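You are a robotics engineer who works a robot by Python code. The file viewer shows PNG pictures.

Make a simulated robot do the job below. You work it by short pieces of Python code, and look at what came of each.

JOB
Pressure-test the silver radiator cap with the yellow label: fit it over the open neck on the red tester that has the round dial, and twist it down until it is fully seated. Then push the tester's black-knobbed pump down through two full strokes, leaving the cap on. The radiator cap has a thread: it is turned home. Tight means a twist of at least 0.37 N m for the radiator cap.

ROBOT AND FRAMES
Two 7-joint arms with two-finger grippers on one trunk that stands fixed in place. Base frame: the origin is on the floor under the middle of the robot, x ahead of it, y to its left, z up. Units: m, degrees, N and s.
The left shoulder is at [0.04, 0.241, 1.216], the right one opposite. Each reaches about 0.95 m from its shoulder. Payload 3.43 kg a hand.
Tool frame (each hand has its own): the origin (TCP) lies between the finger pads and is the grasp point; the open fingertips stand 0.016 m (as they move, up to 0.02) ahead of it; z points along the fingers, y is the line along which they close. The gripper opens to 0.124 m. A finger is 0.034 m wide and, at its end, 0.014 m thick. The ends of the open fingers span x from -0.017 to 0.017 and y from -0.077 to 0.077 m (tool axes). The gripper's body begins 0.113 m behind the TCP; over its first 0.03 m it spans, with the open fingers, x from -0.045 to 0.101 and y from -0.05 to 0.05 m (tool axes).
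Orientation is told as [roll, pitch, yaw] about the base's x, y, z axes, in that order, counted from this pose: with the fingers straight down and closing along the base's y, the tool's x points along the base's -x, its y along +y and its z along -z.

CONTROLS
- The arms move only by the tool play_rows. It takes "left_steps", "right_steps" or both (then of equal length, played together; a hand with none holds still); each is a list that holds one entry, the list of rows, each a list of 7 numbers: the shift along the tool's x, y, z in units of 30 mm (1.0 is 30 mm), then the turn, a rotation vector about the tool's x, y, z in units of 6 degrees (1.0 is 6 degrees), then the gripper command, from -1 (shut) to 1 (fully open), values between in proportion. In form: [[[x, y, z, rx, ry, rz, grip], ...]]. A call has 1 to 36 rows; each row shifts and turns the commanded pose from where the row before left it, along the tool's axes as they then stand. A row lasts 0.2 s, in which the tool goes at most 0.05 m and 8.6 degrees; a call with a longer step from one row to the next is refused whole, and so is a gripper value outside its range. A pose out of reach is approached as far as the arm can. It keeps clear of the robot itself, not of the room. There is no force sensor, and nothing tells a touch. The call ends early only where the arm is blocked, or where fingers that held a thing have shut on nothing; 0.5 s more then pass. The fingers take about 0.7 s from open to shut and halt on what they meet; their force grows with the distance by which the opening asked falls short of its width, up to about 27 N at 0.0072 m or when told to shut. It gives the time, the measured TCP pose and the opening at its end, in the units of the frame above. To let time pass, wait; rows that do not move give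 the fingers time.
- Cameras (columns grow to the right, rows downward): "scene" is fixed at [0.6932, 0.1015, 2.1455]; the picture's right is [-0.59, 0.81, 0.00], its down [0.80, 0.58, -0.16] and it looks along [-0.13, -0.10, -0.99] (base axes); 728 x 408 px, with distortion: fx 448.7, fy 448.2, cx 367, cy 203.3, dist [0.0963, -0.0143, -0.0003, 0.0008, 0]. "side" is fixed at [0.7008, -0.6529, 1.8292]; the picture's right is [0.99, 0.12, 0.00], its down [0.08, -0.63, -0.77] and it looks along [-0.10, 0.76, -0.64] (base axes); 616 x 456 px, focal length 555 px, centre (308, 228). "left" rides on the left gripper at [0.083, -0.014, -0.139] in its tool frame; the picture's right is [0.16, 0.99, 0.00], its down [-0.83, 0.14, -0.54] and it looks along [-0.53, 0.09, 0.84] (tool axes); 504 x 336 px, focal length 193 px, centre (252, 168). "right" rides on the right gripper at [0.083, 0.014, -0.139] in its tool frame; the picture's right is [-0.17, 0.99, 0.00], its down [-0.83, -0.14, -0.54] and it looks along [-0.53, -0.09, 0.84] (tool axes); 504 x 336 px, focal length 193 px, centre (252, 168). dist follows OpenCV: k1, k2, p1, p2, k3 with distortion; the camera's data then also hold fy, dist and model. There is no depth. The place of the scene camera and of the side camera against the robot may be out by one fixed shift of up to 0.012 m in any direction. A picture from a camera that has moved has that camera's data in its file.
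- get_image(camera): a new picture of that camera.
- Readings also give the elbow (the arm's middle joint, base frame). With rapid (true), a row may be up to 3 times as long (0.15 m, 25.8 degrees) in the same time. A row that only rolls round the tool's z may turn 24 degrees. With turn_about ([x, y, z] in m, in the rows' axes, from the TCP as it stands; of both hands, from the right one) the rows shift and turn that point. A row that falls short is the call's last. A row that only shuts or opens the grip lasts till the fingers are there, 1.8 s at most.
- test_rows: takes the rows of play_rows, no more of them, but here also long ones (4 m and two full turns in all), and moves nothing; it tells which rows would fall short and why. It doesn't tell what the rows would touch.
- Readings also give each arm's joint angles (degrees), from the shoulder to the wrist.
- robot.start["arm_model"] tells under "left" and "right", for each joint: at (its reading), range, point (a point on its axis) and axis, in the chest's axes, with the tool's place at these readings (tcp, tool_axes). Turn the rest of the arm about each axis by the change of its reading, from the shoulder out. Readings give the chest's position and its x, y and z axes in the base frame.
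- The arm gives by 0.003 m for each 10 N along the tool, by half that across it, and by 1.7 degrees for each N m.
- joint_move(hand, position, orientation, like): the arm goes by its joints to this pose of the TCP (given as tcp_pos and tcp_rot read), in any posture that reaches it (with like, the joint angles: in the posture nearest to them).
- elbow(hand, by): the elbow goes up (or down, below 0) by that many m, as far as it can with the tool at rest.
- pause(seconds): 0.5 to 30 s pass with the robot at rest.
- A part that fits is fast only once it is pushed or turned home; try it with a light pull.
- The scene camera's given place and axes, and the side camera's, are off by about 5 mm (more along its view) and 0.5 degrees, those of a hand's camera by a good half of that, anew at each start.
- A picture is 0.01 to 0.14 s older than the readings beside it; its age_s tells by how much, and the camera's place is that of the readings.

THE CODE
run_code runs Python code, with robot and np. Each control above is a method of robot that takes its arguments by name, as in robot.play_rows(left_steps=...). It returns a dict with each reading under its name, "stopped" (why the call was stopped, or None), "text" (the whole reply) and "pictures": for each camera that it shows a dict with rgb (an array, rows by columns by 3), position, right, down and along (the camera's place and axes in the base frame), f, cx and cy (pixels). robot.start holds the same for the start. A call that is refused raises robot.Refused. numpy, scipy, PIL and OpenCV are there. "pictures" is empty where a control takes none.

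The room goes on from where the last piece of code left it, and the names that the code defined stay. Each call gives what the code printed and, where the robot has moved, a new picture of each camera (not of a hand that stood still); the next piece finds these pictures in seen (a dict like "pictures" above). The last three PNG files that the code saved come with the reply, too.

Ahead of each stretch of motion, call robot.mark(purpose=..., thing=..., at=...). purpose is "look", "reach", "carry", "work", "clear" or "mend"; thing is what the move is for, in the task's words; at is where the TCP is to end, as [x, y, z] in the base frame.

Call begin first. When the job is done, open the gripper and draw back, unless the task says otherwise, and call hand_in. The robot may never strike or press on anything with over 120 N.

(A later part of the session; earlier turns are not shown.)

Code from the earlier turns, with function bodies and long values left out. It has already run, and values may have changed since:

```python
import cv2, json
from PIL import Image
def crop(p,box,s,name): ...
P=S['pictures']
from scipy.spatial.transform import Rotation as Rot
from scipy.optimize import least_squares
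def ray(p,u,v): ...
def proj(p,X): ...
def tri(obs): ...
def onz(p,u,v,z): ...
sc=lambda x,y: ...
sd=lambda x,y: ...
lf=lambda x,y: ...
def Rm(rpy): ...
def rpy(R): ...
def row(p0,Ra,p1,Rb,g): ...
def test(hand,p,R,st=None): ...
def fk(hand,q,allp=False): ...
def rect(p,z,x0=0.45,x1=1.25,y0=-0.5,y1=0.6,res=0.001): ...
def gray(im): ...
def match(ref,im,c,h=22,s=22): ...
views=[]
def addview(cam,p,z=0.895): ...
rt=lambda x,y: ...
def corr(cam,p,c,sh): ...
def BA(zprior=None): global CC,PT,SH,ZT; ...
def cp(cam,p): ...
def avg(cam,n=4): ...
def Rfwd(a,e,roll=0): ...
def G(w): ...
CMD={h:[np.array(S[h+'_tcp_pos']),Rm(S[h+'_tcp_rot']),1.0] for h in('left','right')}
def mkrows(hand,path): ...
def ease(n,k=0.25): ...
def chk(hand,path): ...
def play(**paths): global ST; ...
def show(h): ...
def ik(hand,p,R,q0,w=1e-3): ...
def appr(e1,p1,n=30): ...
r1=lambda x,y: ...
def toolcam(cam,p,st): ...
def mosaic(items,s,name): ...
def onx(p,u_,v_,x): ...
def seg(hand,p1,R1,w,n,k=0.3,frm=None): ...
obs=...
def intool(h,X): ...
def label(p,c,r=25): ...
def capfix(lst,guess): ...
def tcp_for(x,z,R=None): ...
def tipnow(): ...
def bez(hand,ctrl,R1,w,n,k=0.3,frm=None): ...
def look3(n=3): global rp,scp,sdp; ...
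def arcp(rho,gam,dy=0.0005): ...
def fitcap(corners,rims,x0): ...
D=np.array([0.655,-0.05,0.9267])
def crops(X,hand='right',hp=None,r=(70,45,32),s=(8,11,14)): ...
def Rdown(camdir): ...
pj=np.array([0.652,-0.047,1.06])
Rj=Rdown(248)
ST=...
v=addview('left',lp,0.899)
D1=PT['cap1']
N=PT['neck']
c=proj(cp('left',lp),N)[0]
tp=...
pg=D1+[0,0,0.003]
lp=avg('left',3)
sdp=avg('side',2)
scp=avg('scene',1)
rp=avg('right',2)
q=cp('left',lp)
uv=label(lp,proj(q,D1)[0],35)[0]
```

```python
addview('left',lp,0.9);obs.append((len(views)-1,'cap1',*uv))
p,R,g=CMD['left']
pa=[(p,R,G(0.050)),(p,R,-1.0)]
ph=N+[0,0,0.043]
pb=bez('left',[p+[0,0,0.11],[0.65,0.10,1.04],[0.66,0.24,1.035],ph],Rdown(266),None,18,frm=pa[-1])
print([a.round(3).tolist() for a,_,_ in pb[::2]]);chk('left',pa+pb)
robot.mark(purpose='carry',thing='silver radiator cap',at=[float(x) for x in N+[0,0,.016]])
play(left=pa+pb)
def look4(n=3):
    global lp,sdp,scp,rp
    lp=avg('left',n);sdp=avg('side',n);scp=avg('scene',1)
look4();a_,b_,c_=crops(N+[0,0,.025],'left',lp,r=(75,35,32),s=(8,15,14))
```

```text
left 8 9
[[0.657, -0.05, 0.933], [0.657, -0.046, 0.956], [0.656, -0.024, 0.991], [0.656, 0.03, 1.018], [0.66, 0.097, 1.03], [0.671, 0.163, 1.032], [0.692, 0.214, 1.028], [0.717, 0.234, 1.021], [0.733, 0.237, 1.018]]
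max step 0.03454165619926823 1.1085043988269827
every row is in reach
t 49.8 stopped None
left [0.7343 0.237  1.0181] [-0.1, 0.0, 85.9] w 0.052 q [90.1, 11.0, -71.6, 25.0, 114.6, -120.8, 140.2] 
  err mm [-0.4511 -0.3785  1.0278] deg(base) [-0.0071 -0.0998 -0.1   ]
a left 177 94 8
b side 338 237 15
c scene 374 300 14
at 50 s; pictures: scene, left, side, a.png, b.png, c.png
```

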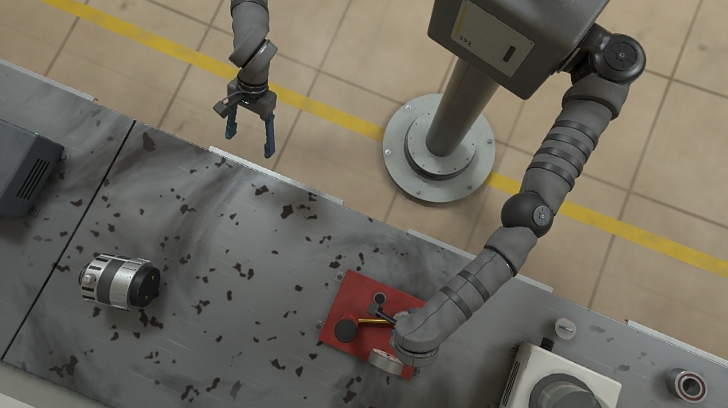

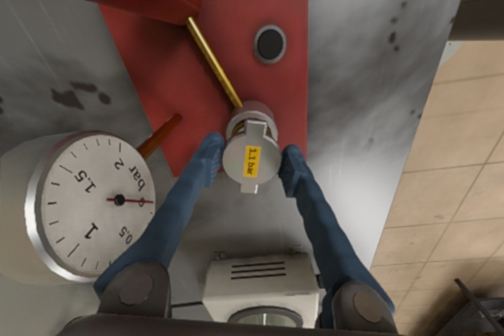

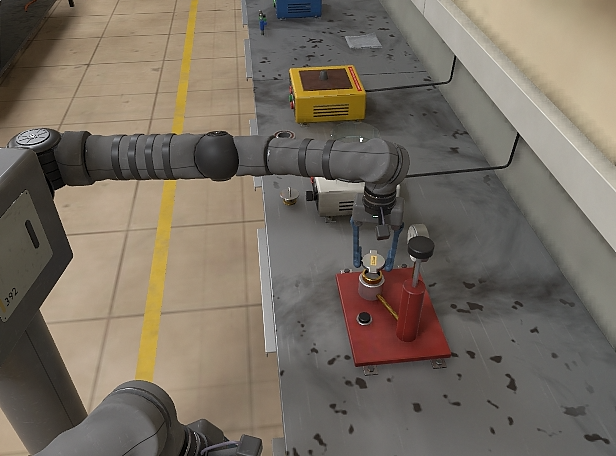

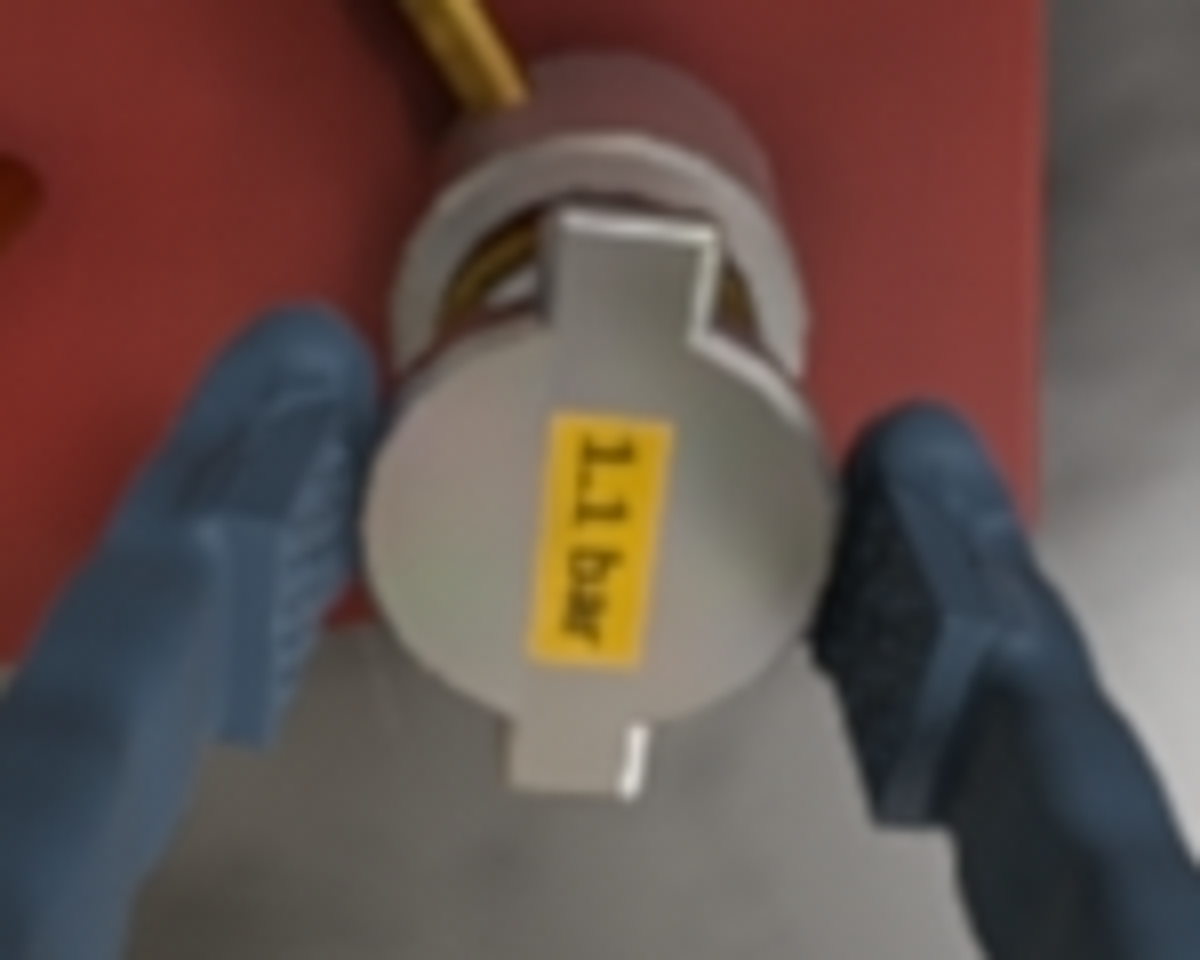

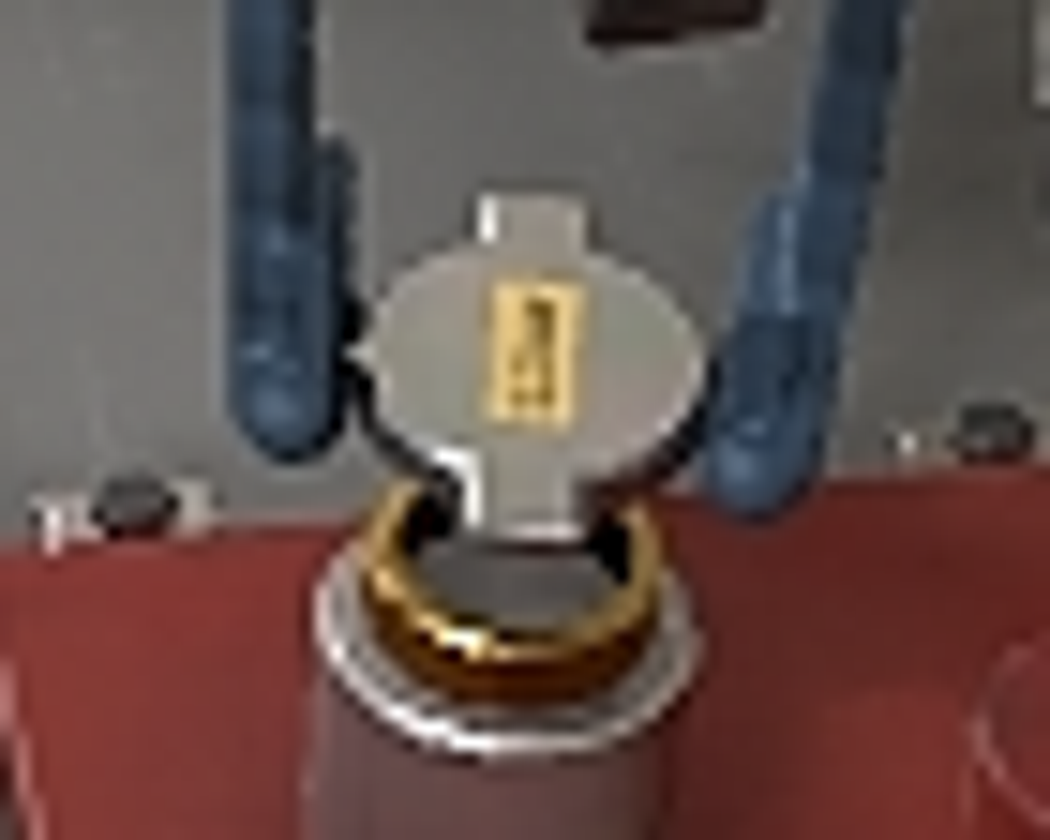

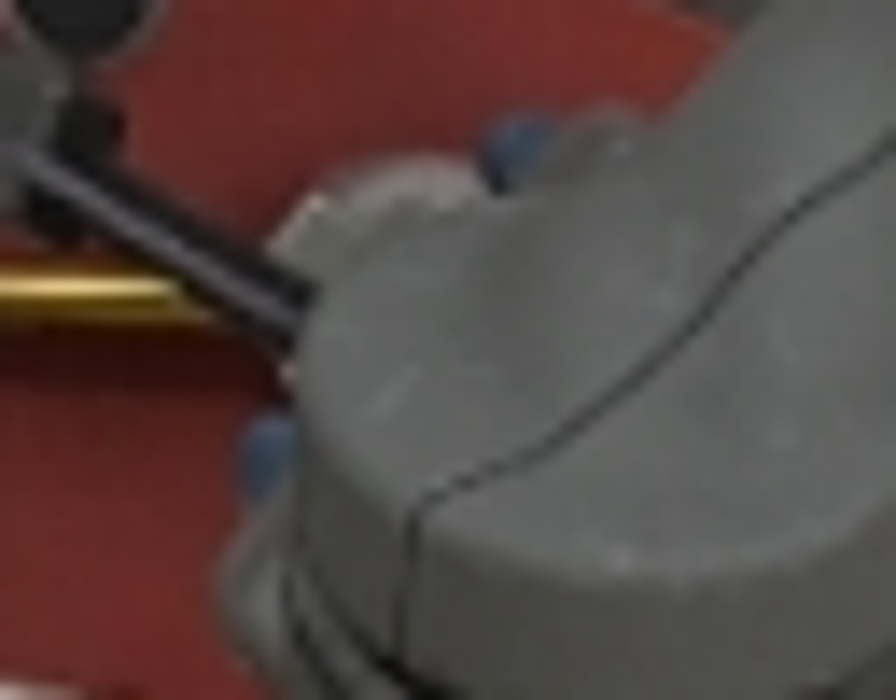

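```python
L2p=lp
BA();N=PT['neck']
ql,qs=cp('left',lp),cp('side',sdp)
T=np.array(ST['left_tcp_pos'])
cl=onz(ql,*label(lp,(252,161),22)[0],T[2]-0.0038);cs=onz(qs,*b_(534,353),T[2]-0.0038);print(cl,cs,intool('left',cl),'neck side',onz(qs,347+455/18,257+295/18,N[2]))
# fit base cylinder's top rim in the left picture
pp=[a_(*a) for a in [(390,340),(405,250),(470,170),(600,128),(720,170),(790,255),(808,340)]]
for z in (0.954,0.956,0.958):
    W=np.array([onz(ql,*a,z)[:2] for a in pp]);s=least_squares(lambda x:np.linalg.norm(W-x[:2],axis=1)-x[2],[*N[:2],.03]);print(z,s.x,s.fun.round(4))
pp=[(347+x/18,257+y/18) for x,y in [(212,370),(240,455),(330,522),(450,545),(570,530),(655,465),(680,400)]]
for z in (0.954,0.956,0.958):
    W=np.array([onz(qs,*a,z)[:2] for a in pp]);s=least_squares(lambda x:np.linalg.norm(W-x[:2],axis=1)-x[2],[*N[:2],.03]);print('side',z,s.x)
def overlay(cam,p,box,s,circles,name):
    q=cp(cam,p);im=np.array(Image.fromarray(p['rgb']).crop(box).resize(((box[2]-box[0])*s,(box[3]-box[1])*s),Image.BICUBIC))
    th=np.linspace(0,2*np.pi,60)
    for c,r in circles:
        for a in (proj(q,np.array(c)+np.c_[r*np.cos(th),r*np.sin(th),0*th])-box[:2])*s: cv2.circle(im,tuple(int(round(k)) for k in a),2,(0,255,0),-1)
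    Image.fromarray(im).save(name)
overlay('left',lp,(207,94,297,200),9,[(N,.0222),(N,.0175),(N-[0,0,.018],.029)],'a.png')
crop(lp,(0,110,200,300),5,'b.png')
```

```text
rms 0.47685187960745645 
 [[-0.0015 -0.0002  0.0003 -0.143  -0.3545 -0.3624]
 [-0.0007  0.      0.0008  0.2768  0.2153  0.2267]
 [-0.0007 -0.0012 -0.0034 -0.1602 -0.223   0.0835]
 [ 0.0008 -0.0018  0.0041 -0.146  -0.1288  0.0616]] [-0.0002 -0.0039 -0.0006] ZT 0.9002080977596756 0.0005158174117105976
c1 [0.7123 0.0387 0.9121] [0.0005 0.0006 0.0011]
c2 [0.6531 0.2894 0.9121] [0.0006 0.0008 0.0014]
cap [ 0.9576 -0.0895  0.9271] [0.0006 0.0004 0.0009]
cap1 [ 0.6571 -0.0505  0.927 ] [0.0003 0.0006 0.001 ]
fL [ 0.9337 -0.0603  0.9446] [0.0006 0.0005 0.0009]
fR [ 0.9482 -0.1281  0.9448] [0.0006 0.0004 0.0009]
knob [0.8139 0.1235 1.1656] [0.0007 0.0006 0.0008]
neck [0.7351 0.2373 0.974 ] [0.0005 0.0007 0.0009]
[0.7355 0.2351 1.0143] [0.7355 0.2361 1.0143] [ 0.0018 -0.0013  0.0038] neck side [0.7355 0.238  0.974 ]
0.954 [0.7354 0.2388 0.0288] [-0.0001 -0.      0.0001  0.0003 -0.0003 -0.0003  0.0003]
0.956 [0.7354 0.238  0.0285] [-0.0001 -0.      0.0001  0.0003 -0.0003 -0.0003  0.0003]
0.958 [0.7355 0.2371 0.0282] [-0.0001 -0.      0.0001  0.0003 -0.0003 -0.0003  0.0003]
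side 0.954 [0.7354 0.2434 0.029 ]
side 0.956 [0.7353 0.2414 0.029 ]
side 0.958 [0.7352 0.2393 0.0289]
at 50 s; pictures: a.png, b.png
```

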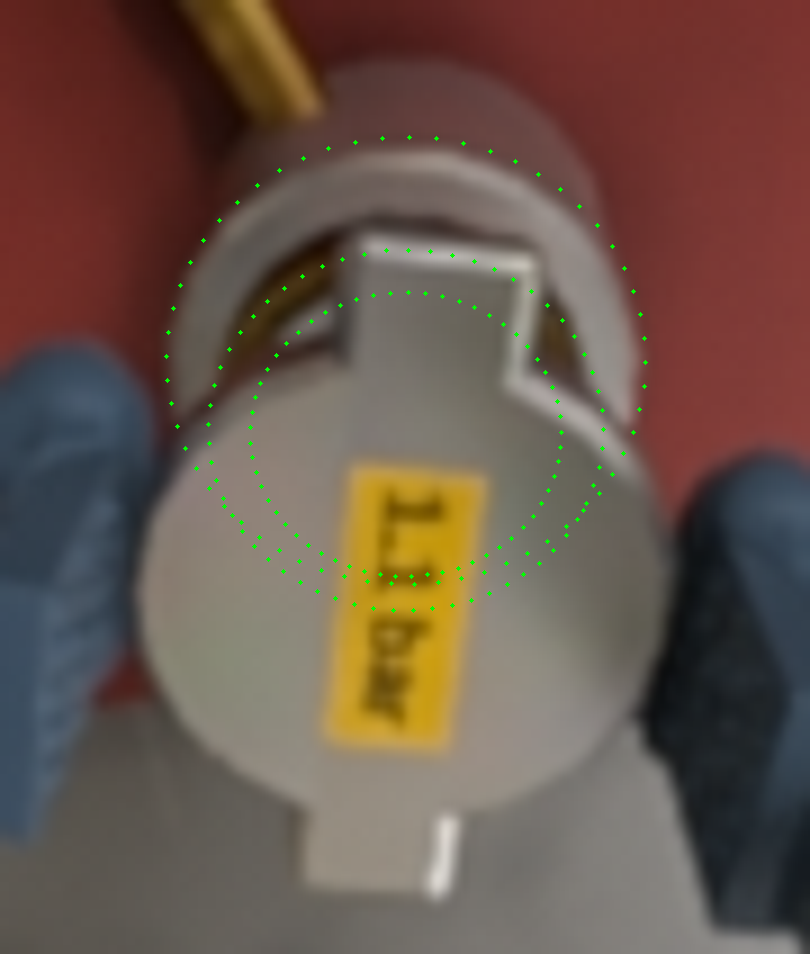

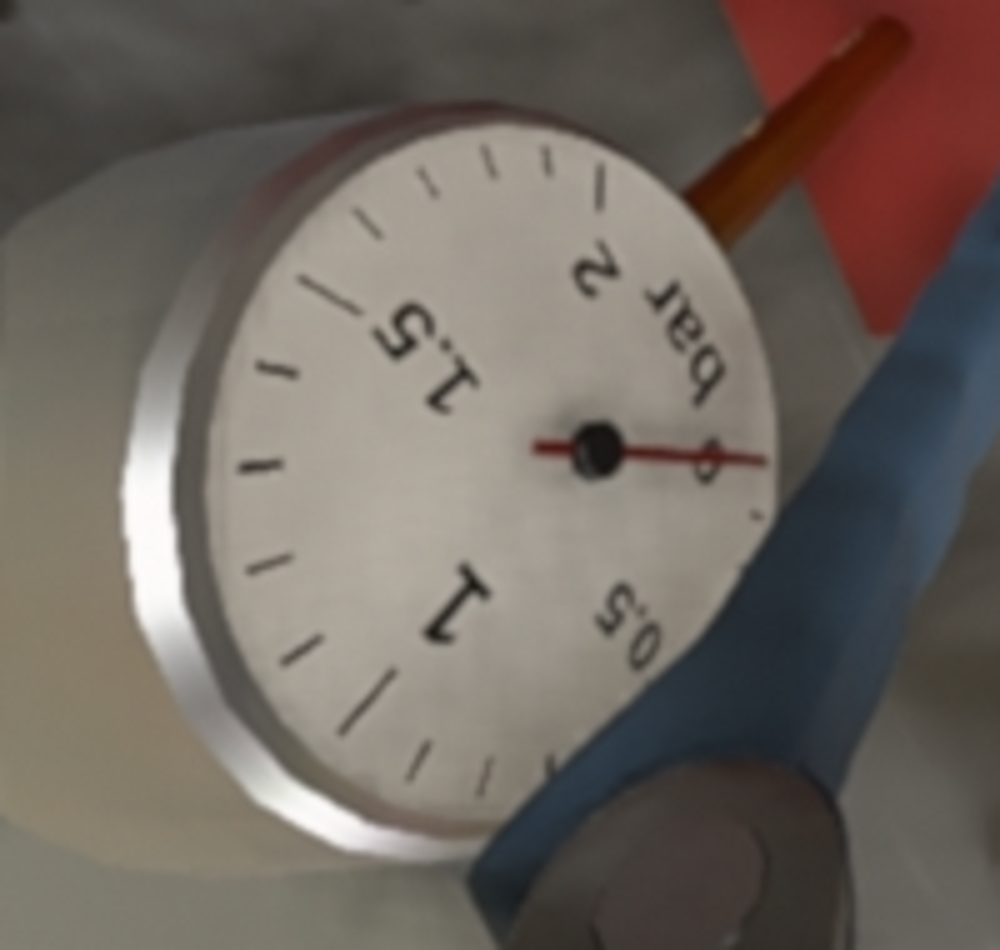

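```python
TCl=toolcam('left',lp,ST);print(TCl['position'])
for uv_ in (a_(303,374),a_(918,472)): print(onx(TCl,*uv_,0.010))
for uv_ in (a_(278,518),a_(948,622)): print(onx(TCl,*uv_,0.011))
print('side spheres',[intool('left',onz(qs,*b_(*a),T[2]-0.0135)) for a in((288,412),(755,468))], 'cap',intool('left',cs))
print('fk vs reading',fk('left',ST['left_joint angles'])[0]-T,fk('right',ST['right_joint angles'])[0]-ST['right_tcp_pos'],ST['chest position'])
```

```text
[ 0.083  -0.0146 -0.1342]
[ 0.01   -0.0342  0.0153]
[0.01   0.0326 0.0139]
[ 0.011  -0.0314 -0.016 ]
[ 0.011   0.0295 -0.0176]
side spheres [array([0.0094, 0.0328, 0.0134]), array([ 0.0084, -0.0344,  0.0136])] cap [ 0.0008 -0.0013  0.0038]
fk vs reading [ 0.0004  0.0005 -0.0011] [-0.0002  0.0001 -0.0005] [0.0006, 0.0015, 1.2155]
at 50 s; pictures: none, as the robot has not moved
```

```python
AX=np.array([0.7344,0.2380]);capL=np.array([0.0012,0,0])
def onaxis(cd,z,off=None):
    R=Rdown(cd);return np.r_[AX,z]-R@(capL if off is None else off),R
p,R=onaxis(266,0.988)
pa=bez('left',[p+[0,0,0.02],p],R,None,7)
robot.mark(purpose='carry',thing='silver radiator cap',at=[float(x) for x in p])
play(left=pa)
look4();a_,b_,c_=crops(N+[0,0,.01],'left',lp,r=(75,35,32),s=(8,15,14))
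print(label(lp,(252,161),22)[0],label(L2p,(252,161),22)[0])
```

```text
t 51.4 stopped None
left [0.7341 0.2377 0.9917] [-0.2, 0.0, 86.0] w 0.0515 q [87.8, 11.9, -71.6, 26.8, 112.7, -118.0, 139.4] 
  err mm [-0.3837 -1.4971  3.7   ] deg(base) [-0.014  -0.1995  0.    ]
a left 177 99 8
b side 337 242 15
c scene 373 299 14
(251.81483153903932, 160.94825011624164) (251.76403567596566, 161.45423447186457)
at 51 s; pictures: scene, left, side, a.png, b.png, c.png
```

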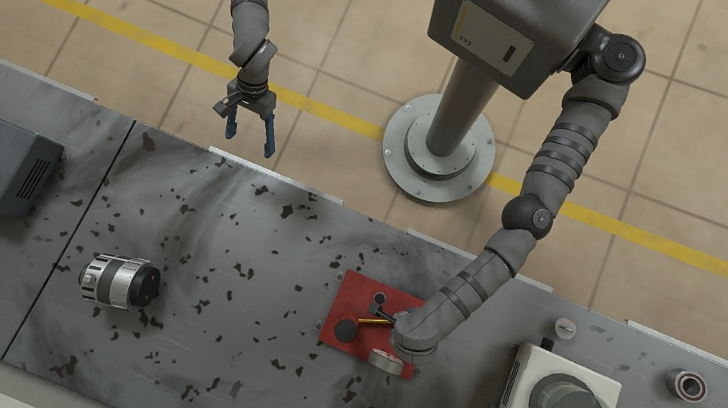

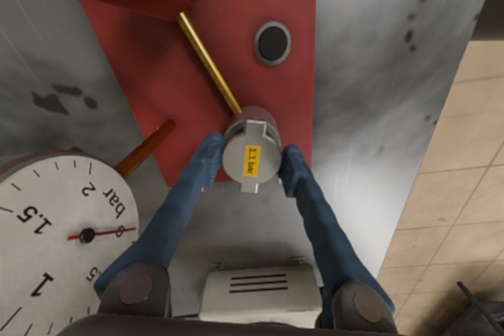

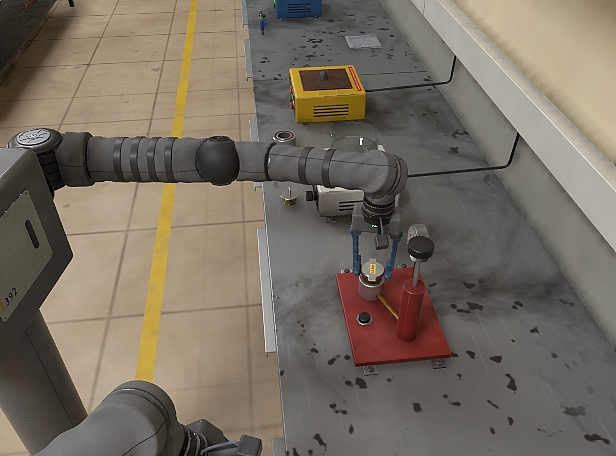

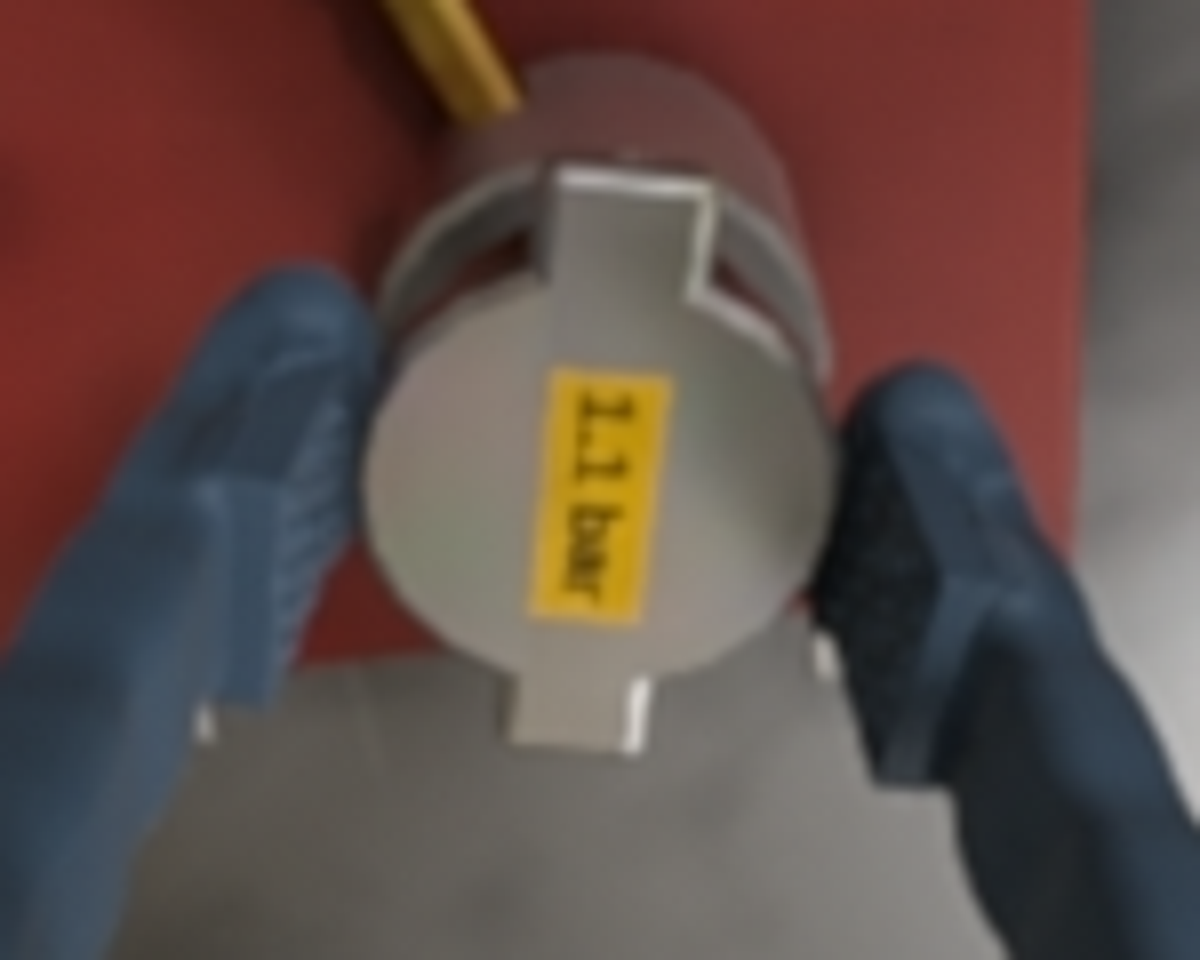

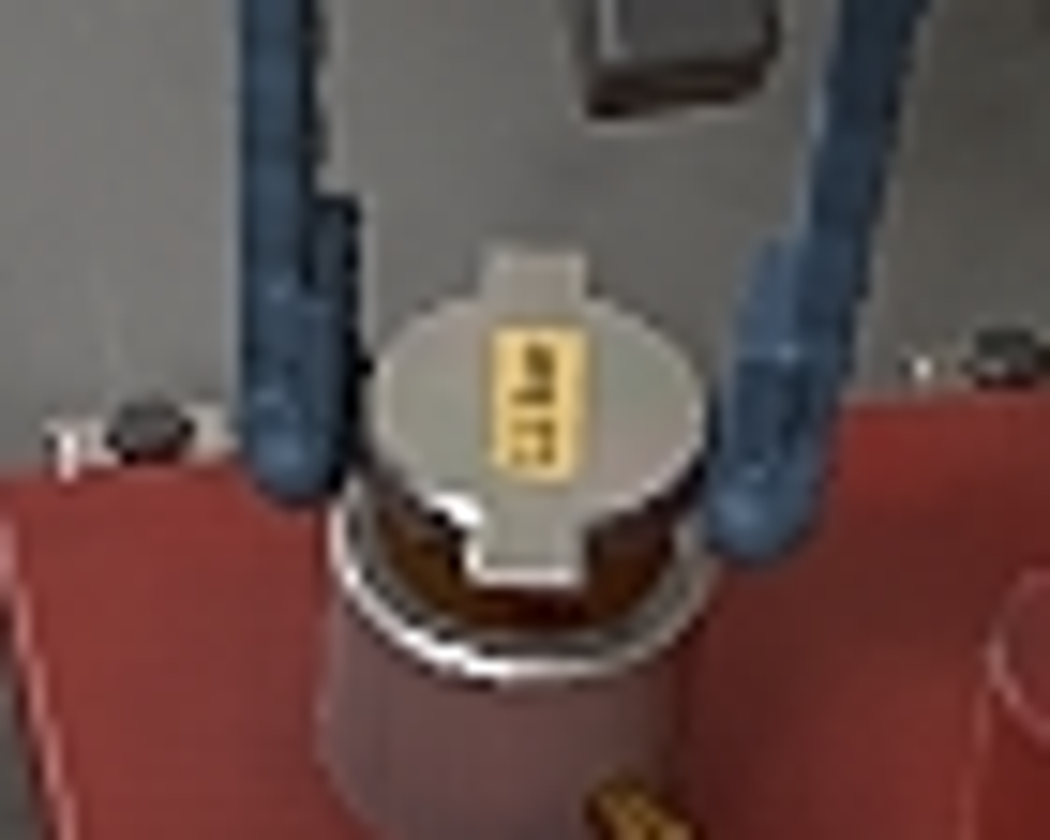

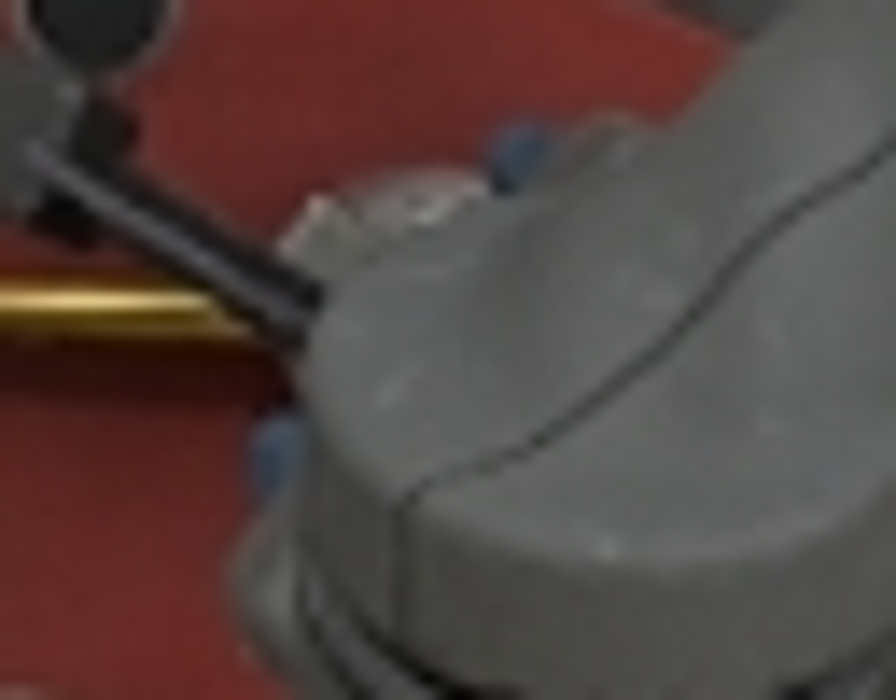

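```python
def twist(cd0,cd1,z0,z1,off=None,k=0.12,step=7.4):
    n=max(2,int(np.ceil(abs(cd1-cd0)/step)));g=CMD['left'][2]
    return [(*onaxis(cd0+(cd1-cd0)*s,z0+(z1-z0)*s,off),g) for s in ease(n,k)]
def capinhand():
    q=cp('left',lp);T=np.array(ST['left_tcp_pos']);R=Rm(ST['left_tcp_rot']);c,h=label(lp,(252,161),22)
    W=np.array([onz(q,*a,T[2]-.004)[:2] for a in h])*1000;M=cv2.moments((W-W.mean(0)).astype(np.float32));a=np.degrees(0.5*np.arctan2(2*M['mu11'],M['mu20']-M['mu02']))%180
    cd=np.degrees(np.arctan2(R[1,0],R[0,0]))%360
    print('label px',np.round(c,2),'area',round(M['m00']),'dir',round(a,1),'hand dir',round(cd,1),'rel',round((a-cd+90)%180-90,1))
capinhand()
AX=np.array([0.7343,0.2374])
pa=twist(266,166,0.988,0.987)
robot.mark(purpose='work',thing='silver radiator cap',at=[float(x) for x in pa[-1][0]])
play(left=pa)
look4();a_,b_,c_=crops(N+[0,0,.01],'left',lp,r=(75,35,32),s=(8,15,14));capinhand()
```

```text
label px [251.81 160.95] area 364 dir 89.8 hand dir 266.0 rel 3.8
t 54.6 stopped None
left [0.7344 0.2367 0.9899] [0.0, 0.0, -12.5] w 0.051 q [85.9, 10.5, -62.0, 25.6, 104.8, -120.6, 41.1] 
  err mm [-1.0644 -0.4097  2.9   ] deg(base) [-0.  -0.   1.5]
a left 178 100 8
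b side 337 242 15
c scene 373 299 14
label px [251.84 160.3 ] area 352 dir 0.0 hand dir 167.5 rel 12.5
at 55 s; pictures: scene, left, side, a.png, b.png, c.png
```

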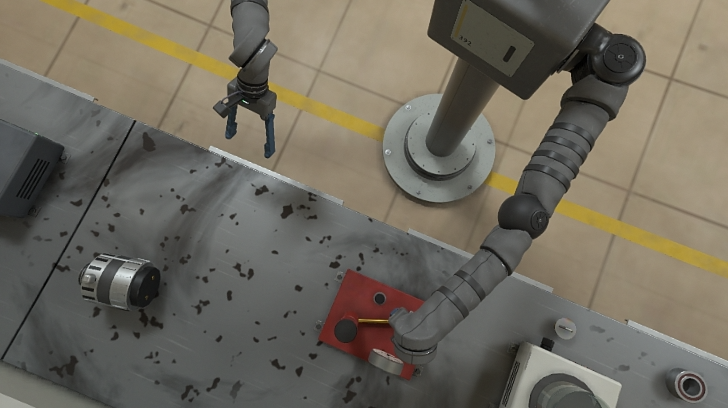

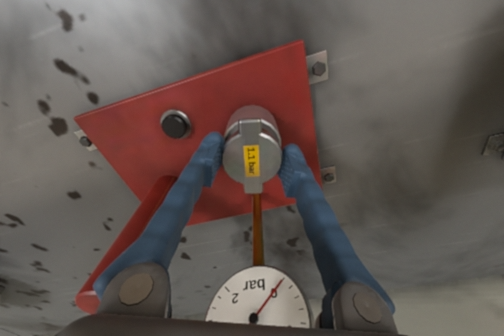

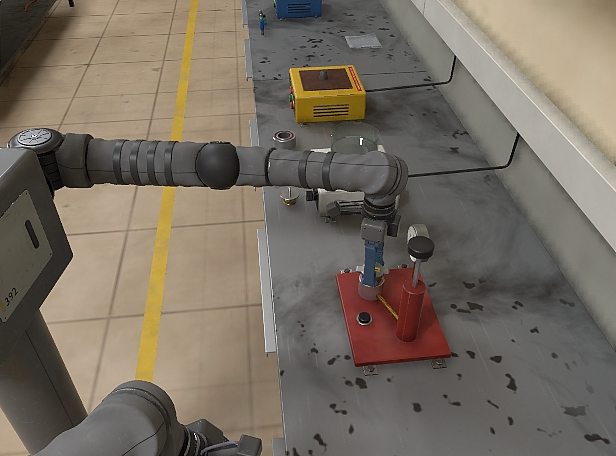

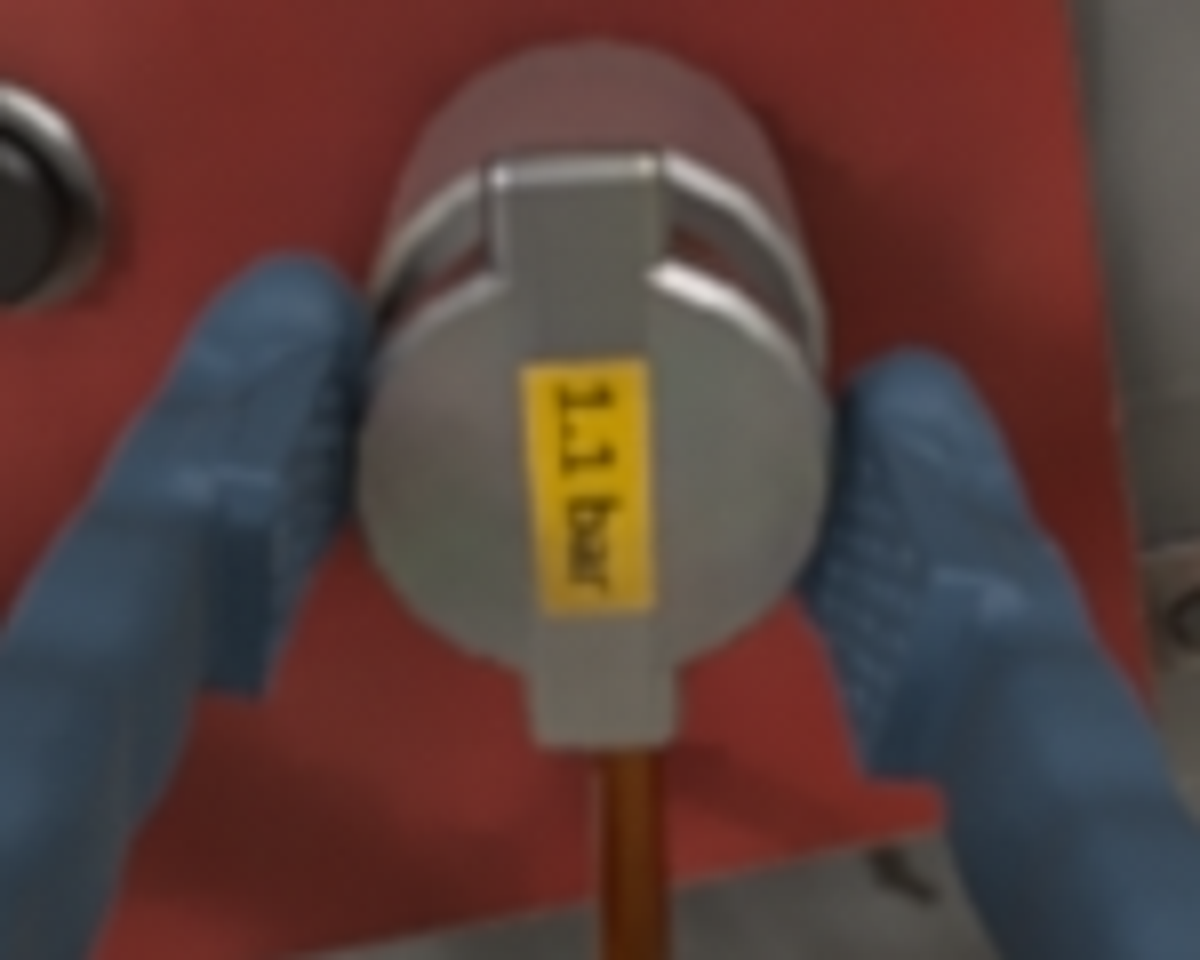

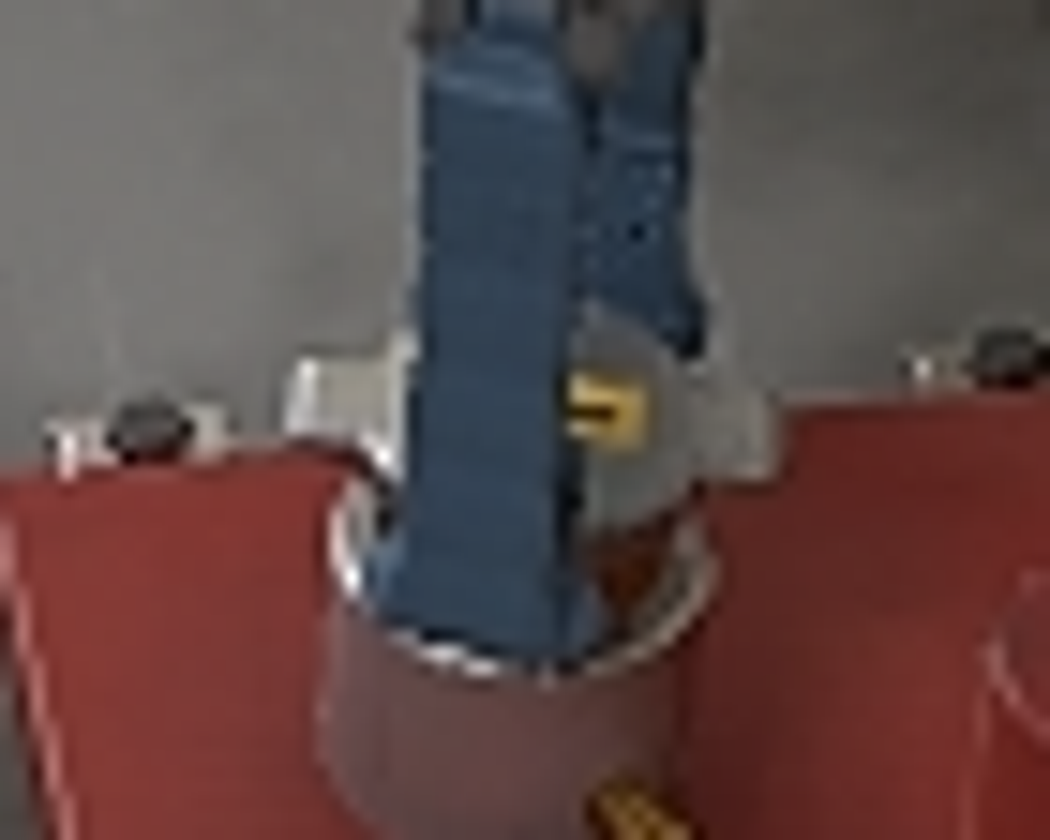

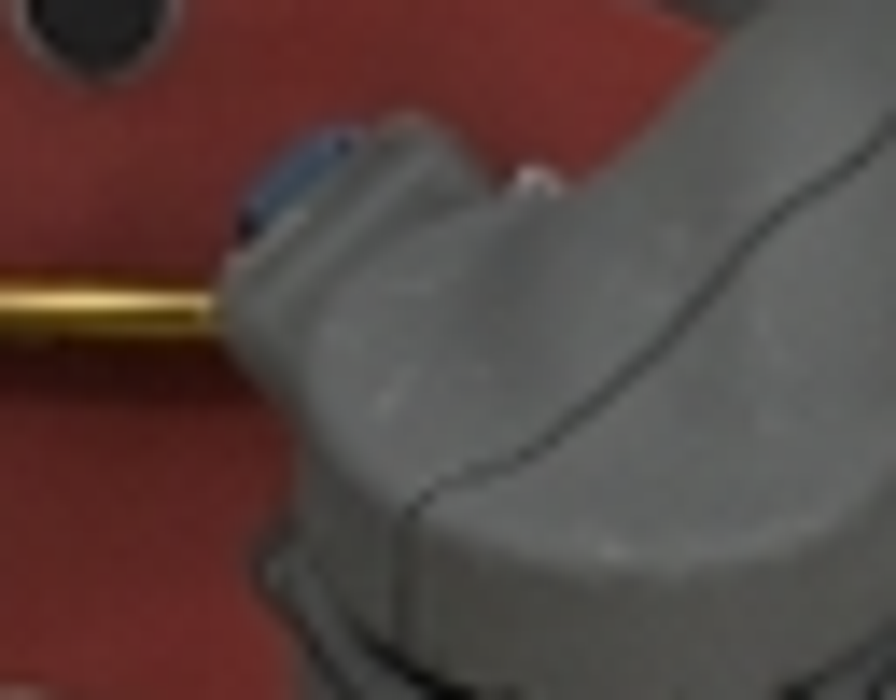

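```python
p,R,g=CMD['left']
pa=seg('left',p+[-0.0005,0,0.007],R,None,3)
robot.mark(purpose='work',thing='silver radiator cap',at=[float(x) for x in pa[-1][0]])
play(left=pa)
look4();a_,b_,c_=crops(N+[0,0,.01],'left',lp,r=(75,35,32),s=(8,15,14));capinhand()
```

```text
t 55.4 stopped None
left [0.7343 0.2367 0.99  ] [0.0, -0.1, -12.7] w 0.051 q [85.8, 10.7, -61.9, 26.2, 105.0, -121.0, 41.3] 
  err mm [-0.6644 -0.4097 -4.    ] deg(base) [-0.0231 -0.0973  1.3   ]
a left 177 100 8
b side 337 242 15
c scene 373 299 14
label px [251.8  160.41] area 347 dir 0.4 hand dir 167.3 rel 13.1
at 55 s; pictures: scene, side, a.png, b.png, c.png
```

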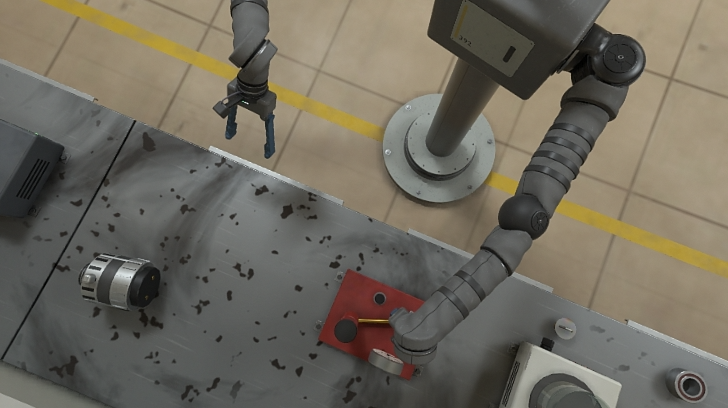

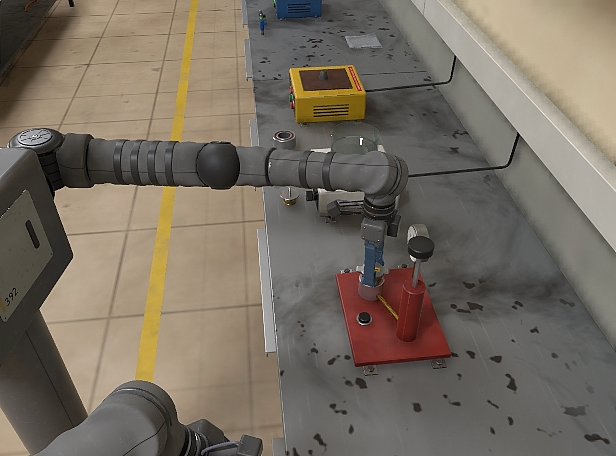

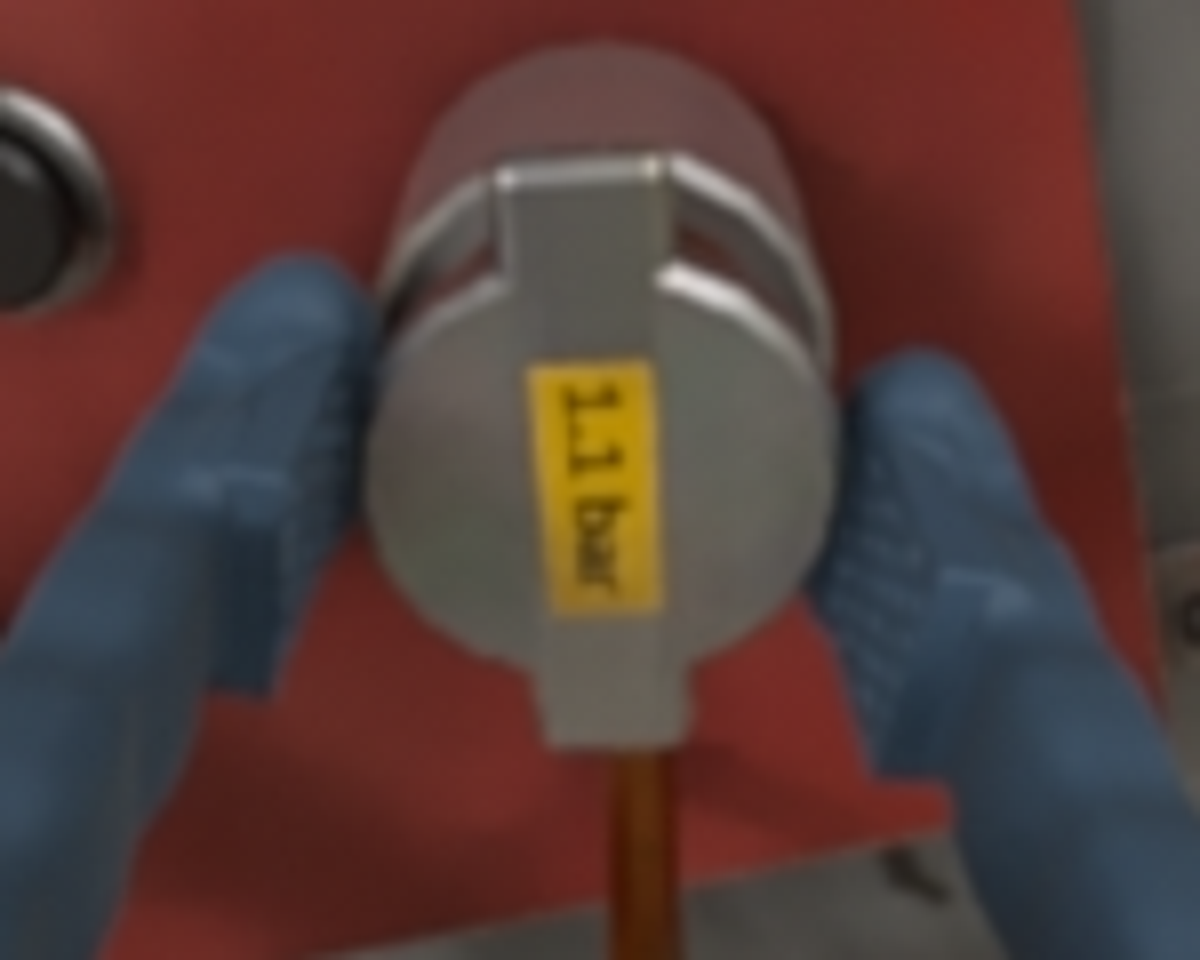

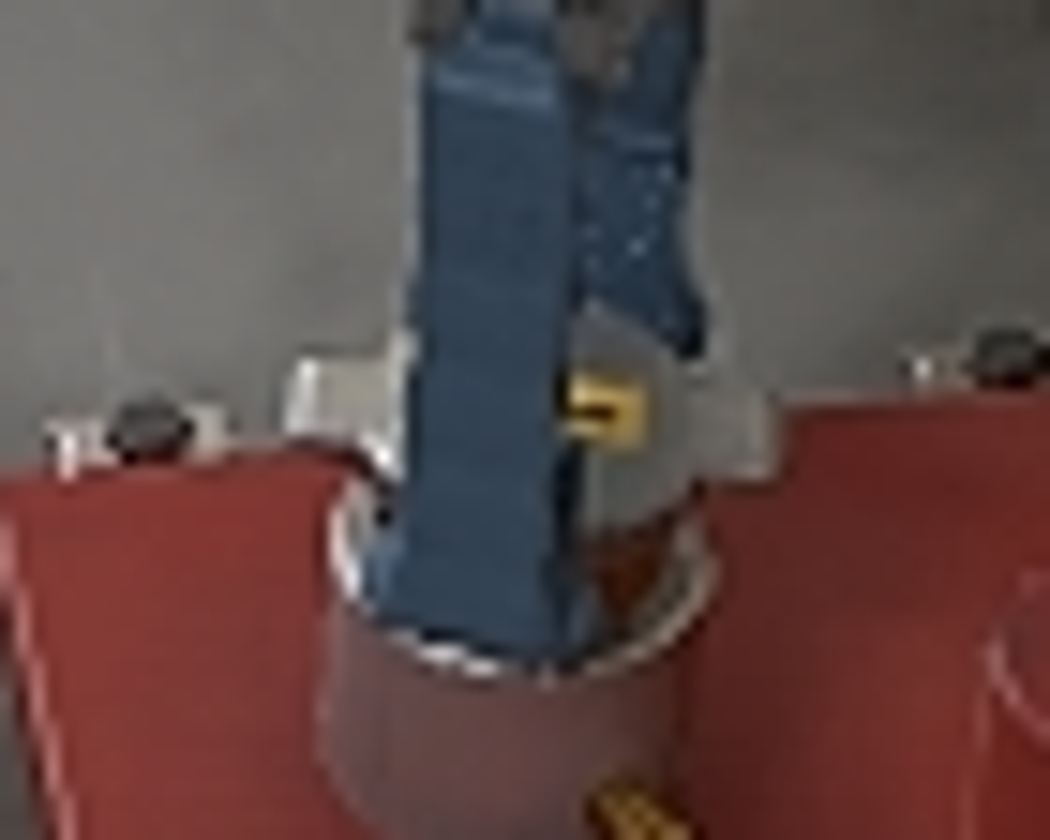

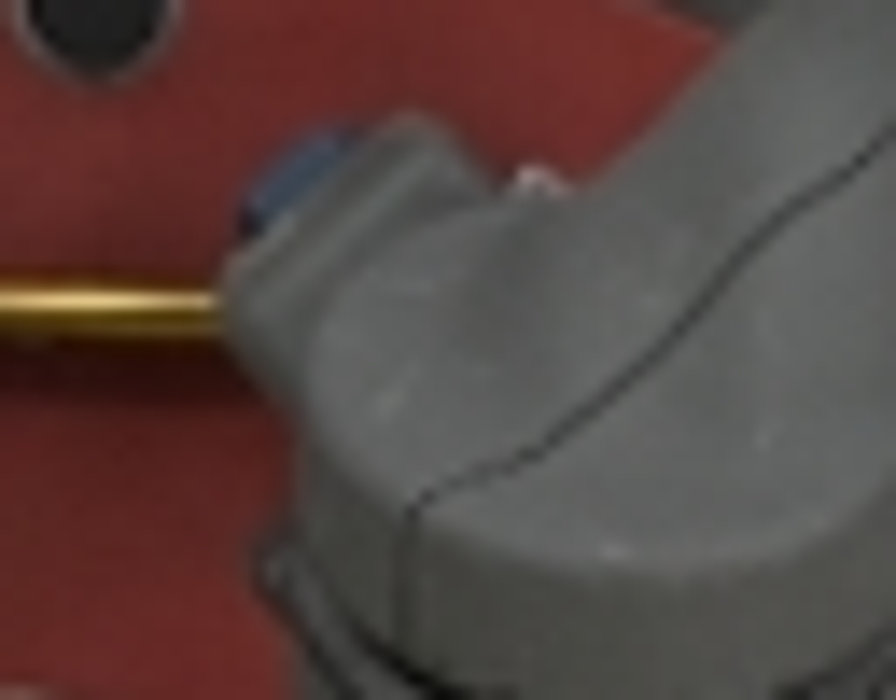

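```python
KN=PT['knob'];qs0=cp('side',P['side'])
def z_on_axis(q,uv,XY):
    o,d=ray(q,*uv);t=((XY-o[:2])@d[:2])/(d[:2]@d[:2]);return (o+t*d)[2]
dv=(KN[:2]-qs0['position'][:2]);dv/=np.linalg.norm(dv)
print('barrel top',z_on_axis(qs0,sd(470,382)[1:],KN[:2]),'knob near top/bottom',z_on_axis(qs0,sd(503,214)[1:],KN[:2]-.024*dv),z_on_axis(qs0,sd(500,246)[1:],KN[:2]-.024*dv))
Rp=Rfwd(-10,60,180)
LOW=np.array([0.010,0,0.011])
ptouch=KN+[-0.0007,0.0003,0.007]-Rp@LOW
p,R,g=CMD['left']
pa=[(p-[0,0,0.004],R,G(0.051)),(p-[0,0,0.004],R,G(0.072))]
ph=ptouch+[0,0,0.008]
pb=bez('left',[p+[0,0,0.12],p+[-0.01,0,0.25],ph+[-0.01,0.02,0.06],ph],Rp,None,16,frm=pa[-1])
rv=Rot.from_matrix(Rp@R.T).as_rotvec()
pb=[(a,Rot.from_rotvec(rv*min(1,s*1.5)).as_matrix()@R,G(0.072*np.clip((11-i)/7,0,1))) for i,((a,_,_),s) in enumerate(zip(pb,ease(16,.3)))]
for a,B,g in pb: print(a,round(np.linalg.norm((a-KN)[:2]),3),round(g,2))
chk('left',pa+pb+[(ptouch-[0,0,.045],Rp,-1),(ptouch-[0,0,.09],Rp,-1)])
```

```text
barrel top 1.0576919014675275 knob near top/bottom 1.1663942140168482 1.1511249041845222
[0.735  0.2371 0.9946] 0.138 0.16
[0.7349 0.2371 1.0085] 0.138 0.16
[0.7348 0.2369 1.0315] 0.138 0.16
[0.7348 0.236  1.063 ] 0.138 0.16
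[0.736  0.2332 1.1014] 0.135 0.16
[0.7394 0.2274 1.1385] 0.128 -0.0
[0.7454 0.2185 1.1701] 0.117 -0.17
[0.7541 0.2065 1.1953] 0.102 -0.34
[0.7652 0.1918 1.2134] 0.084 -0.5
[0.778  0.1753 1.2236] 0.063 -0.67
[0.7913 0.1581 1.2259] 0.041 -0.83
[0.8029 0.1429 1.2208] 0.022 -1.0
[0.8104 0.1327 1.2121] 0.01 -1.0
[0.8143 0.1268 1.2034] 0.003 -1.0
[0.8159 0.124  1.1973] 0.002 -1.0
[0.8163 0.1233 1.1951] 0.002 -1.0
max step 0.05299999999999993 4.04958835915183
every row is in reach
at 55 s; pictures: scene, side
```

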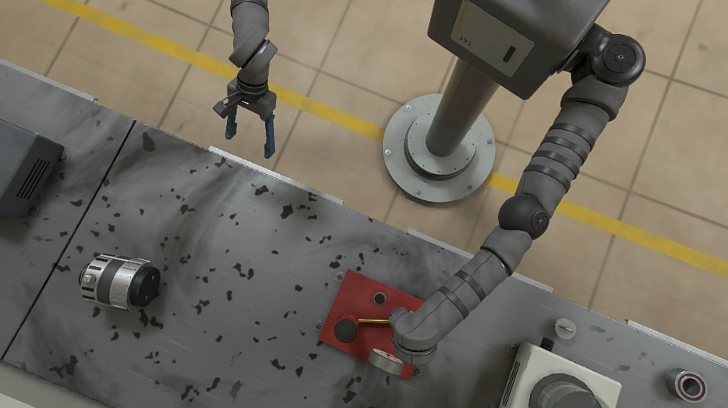

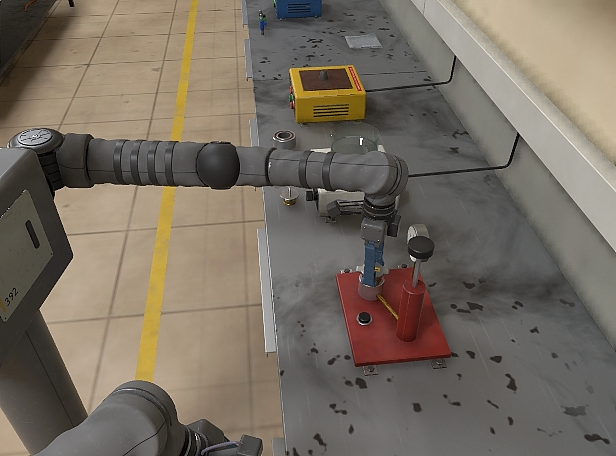

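```python
robot.mark(purpose='clear',thing='silver radiator cap',at=[float(x) for x in p])
play(left=[(p,R,G(0.072))])
robot.mark(purpose='reach',thing='black-knobbed pump',at=[float(x) for x in ph])
play(left=pb)
look4();rp=avg('right',1)
crop(lp,(190,100,400,260),5,'a.png');crop(sdp,(345,200,455,350),7,'b.png');crop(scp,(320,290,440,385),8,'c.png')
```

```text
t 56.3 stopped None
left [0.7342 0.2375 0.9947] [-0.1, -0.1, -13.7] w 0.0717 q [86.1, 10.8, -61.7, 26.4, 105.3, -121.6, 40.8] 
  err mm [-0.7644  0.3903  0.7   ] deg(base) [-0.121  -0.0732  0.2999]
t 60.0 stopped None
left [0.8182 0.1234 1.1946] [0.1, -29.7, -10.4] w 0.0001 q [98.9, 4.2, -59.1, 30.0, 90.9, -101.1, 43.4] 
  err mm [ 1.8668  0.15   -0.4906] deg(base) [ 0.1385  0.2799 -0.3502]
at 60 s; pictures: scene, left, side, a.png, b.png, c.png
```

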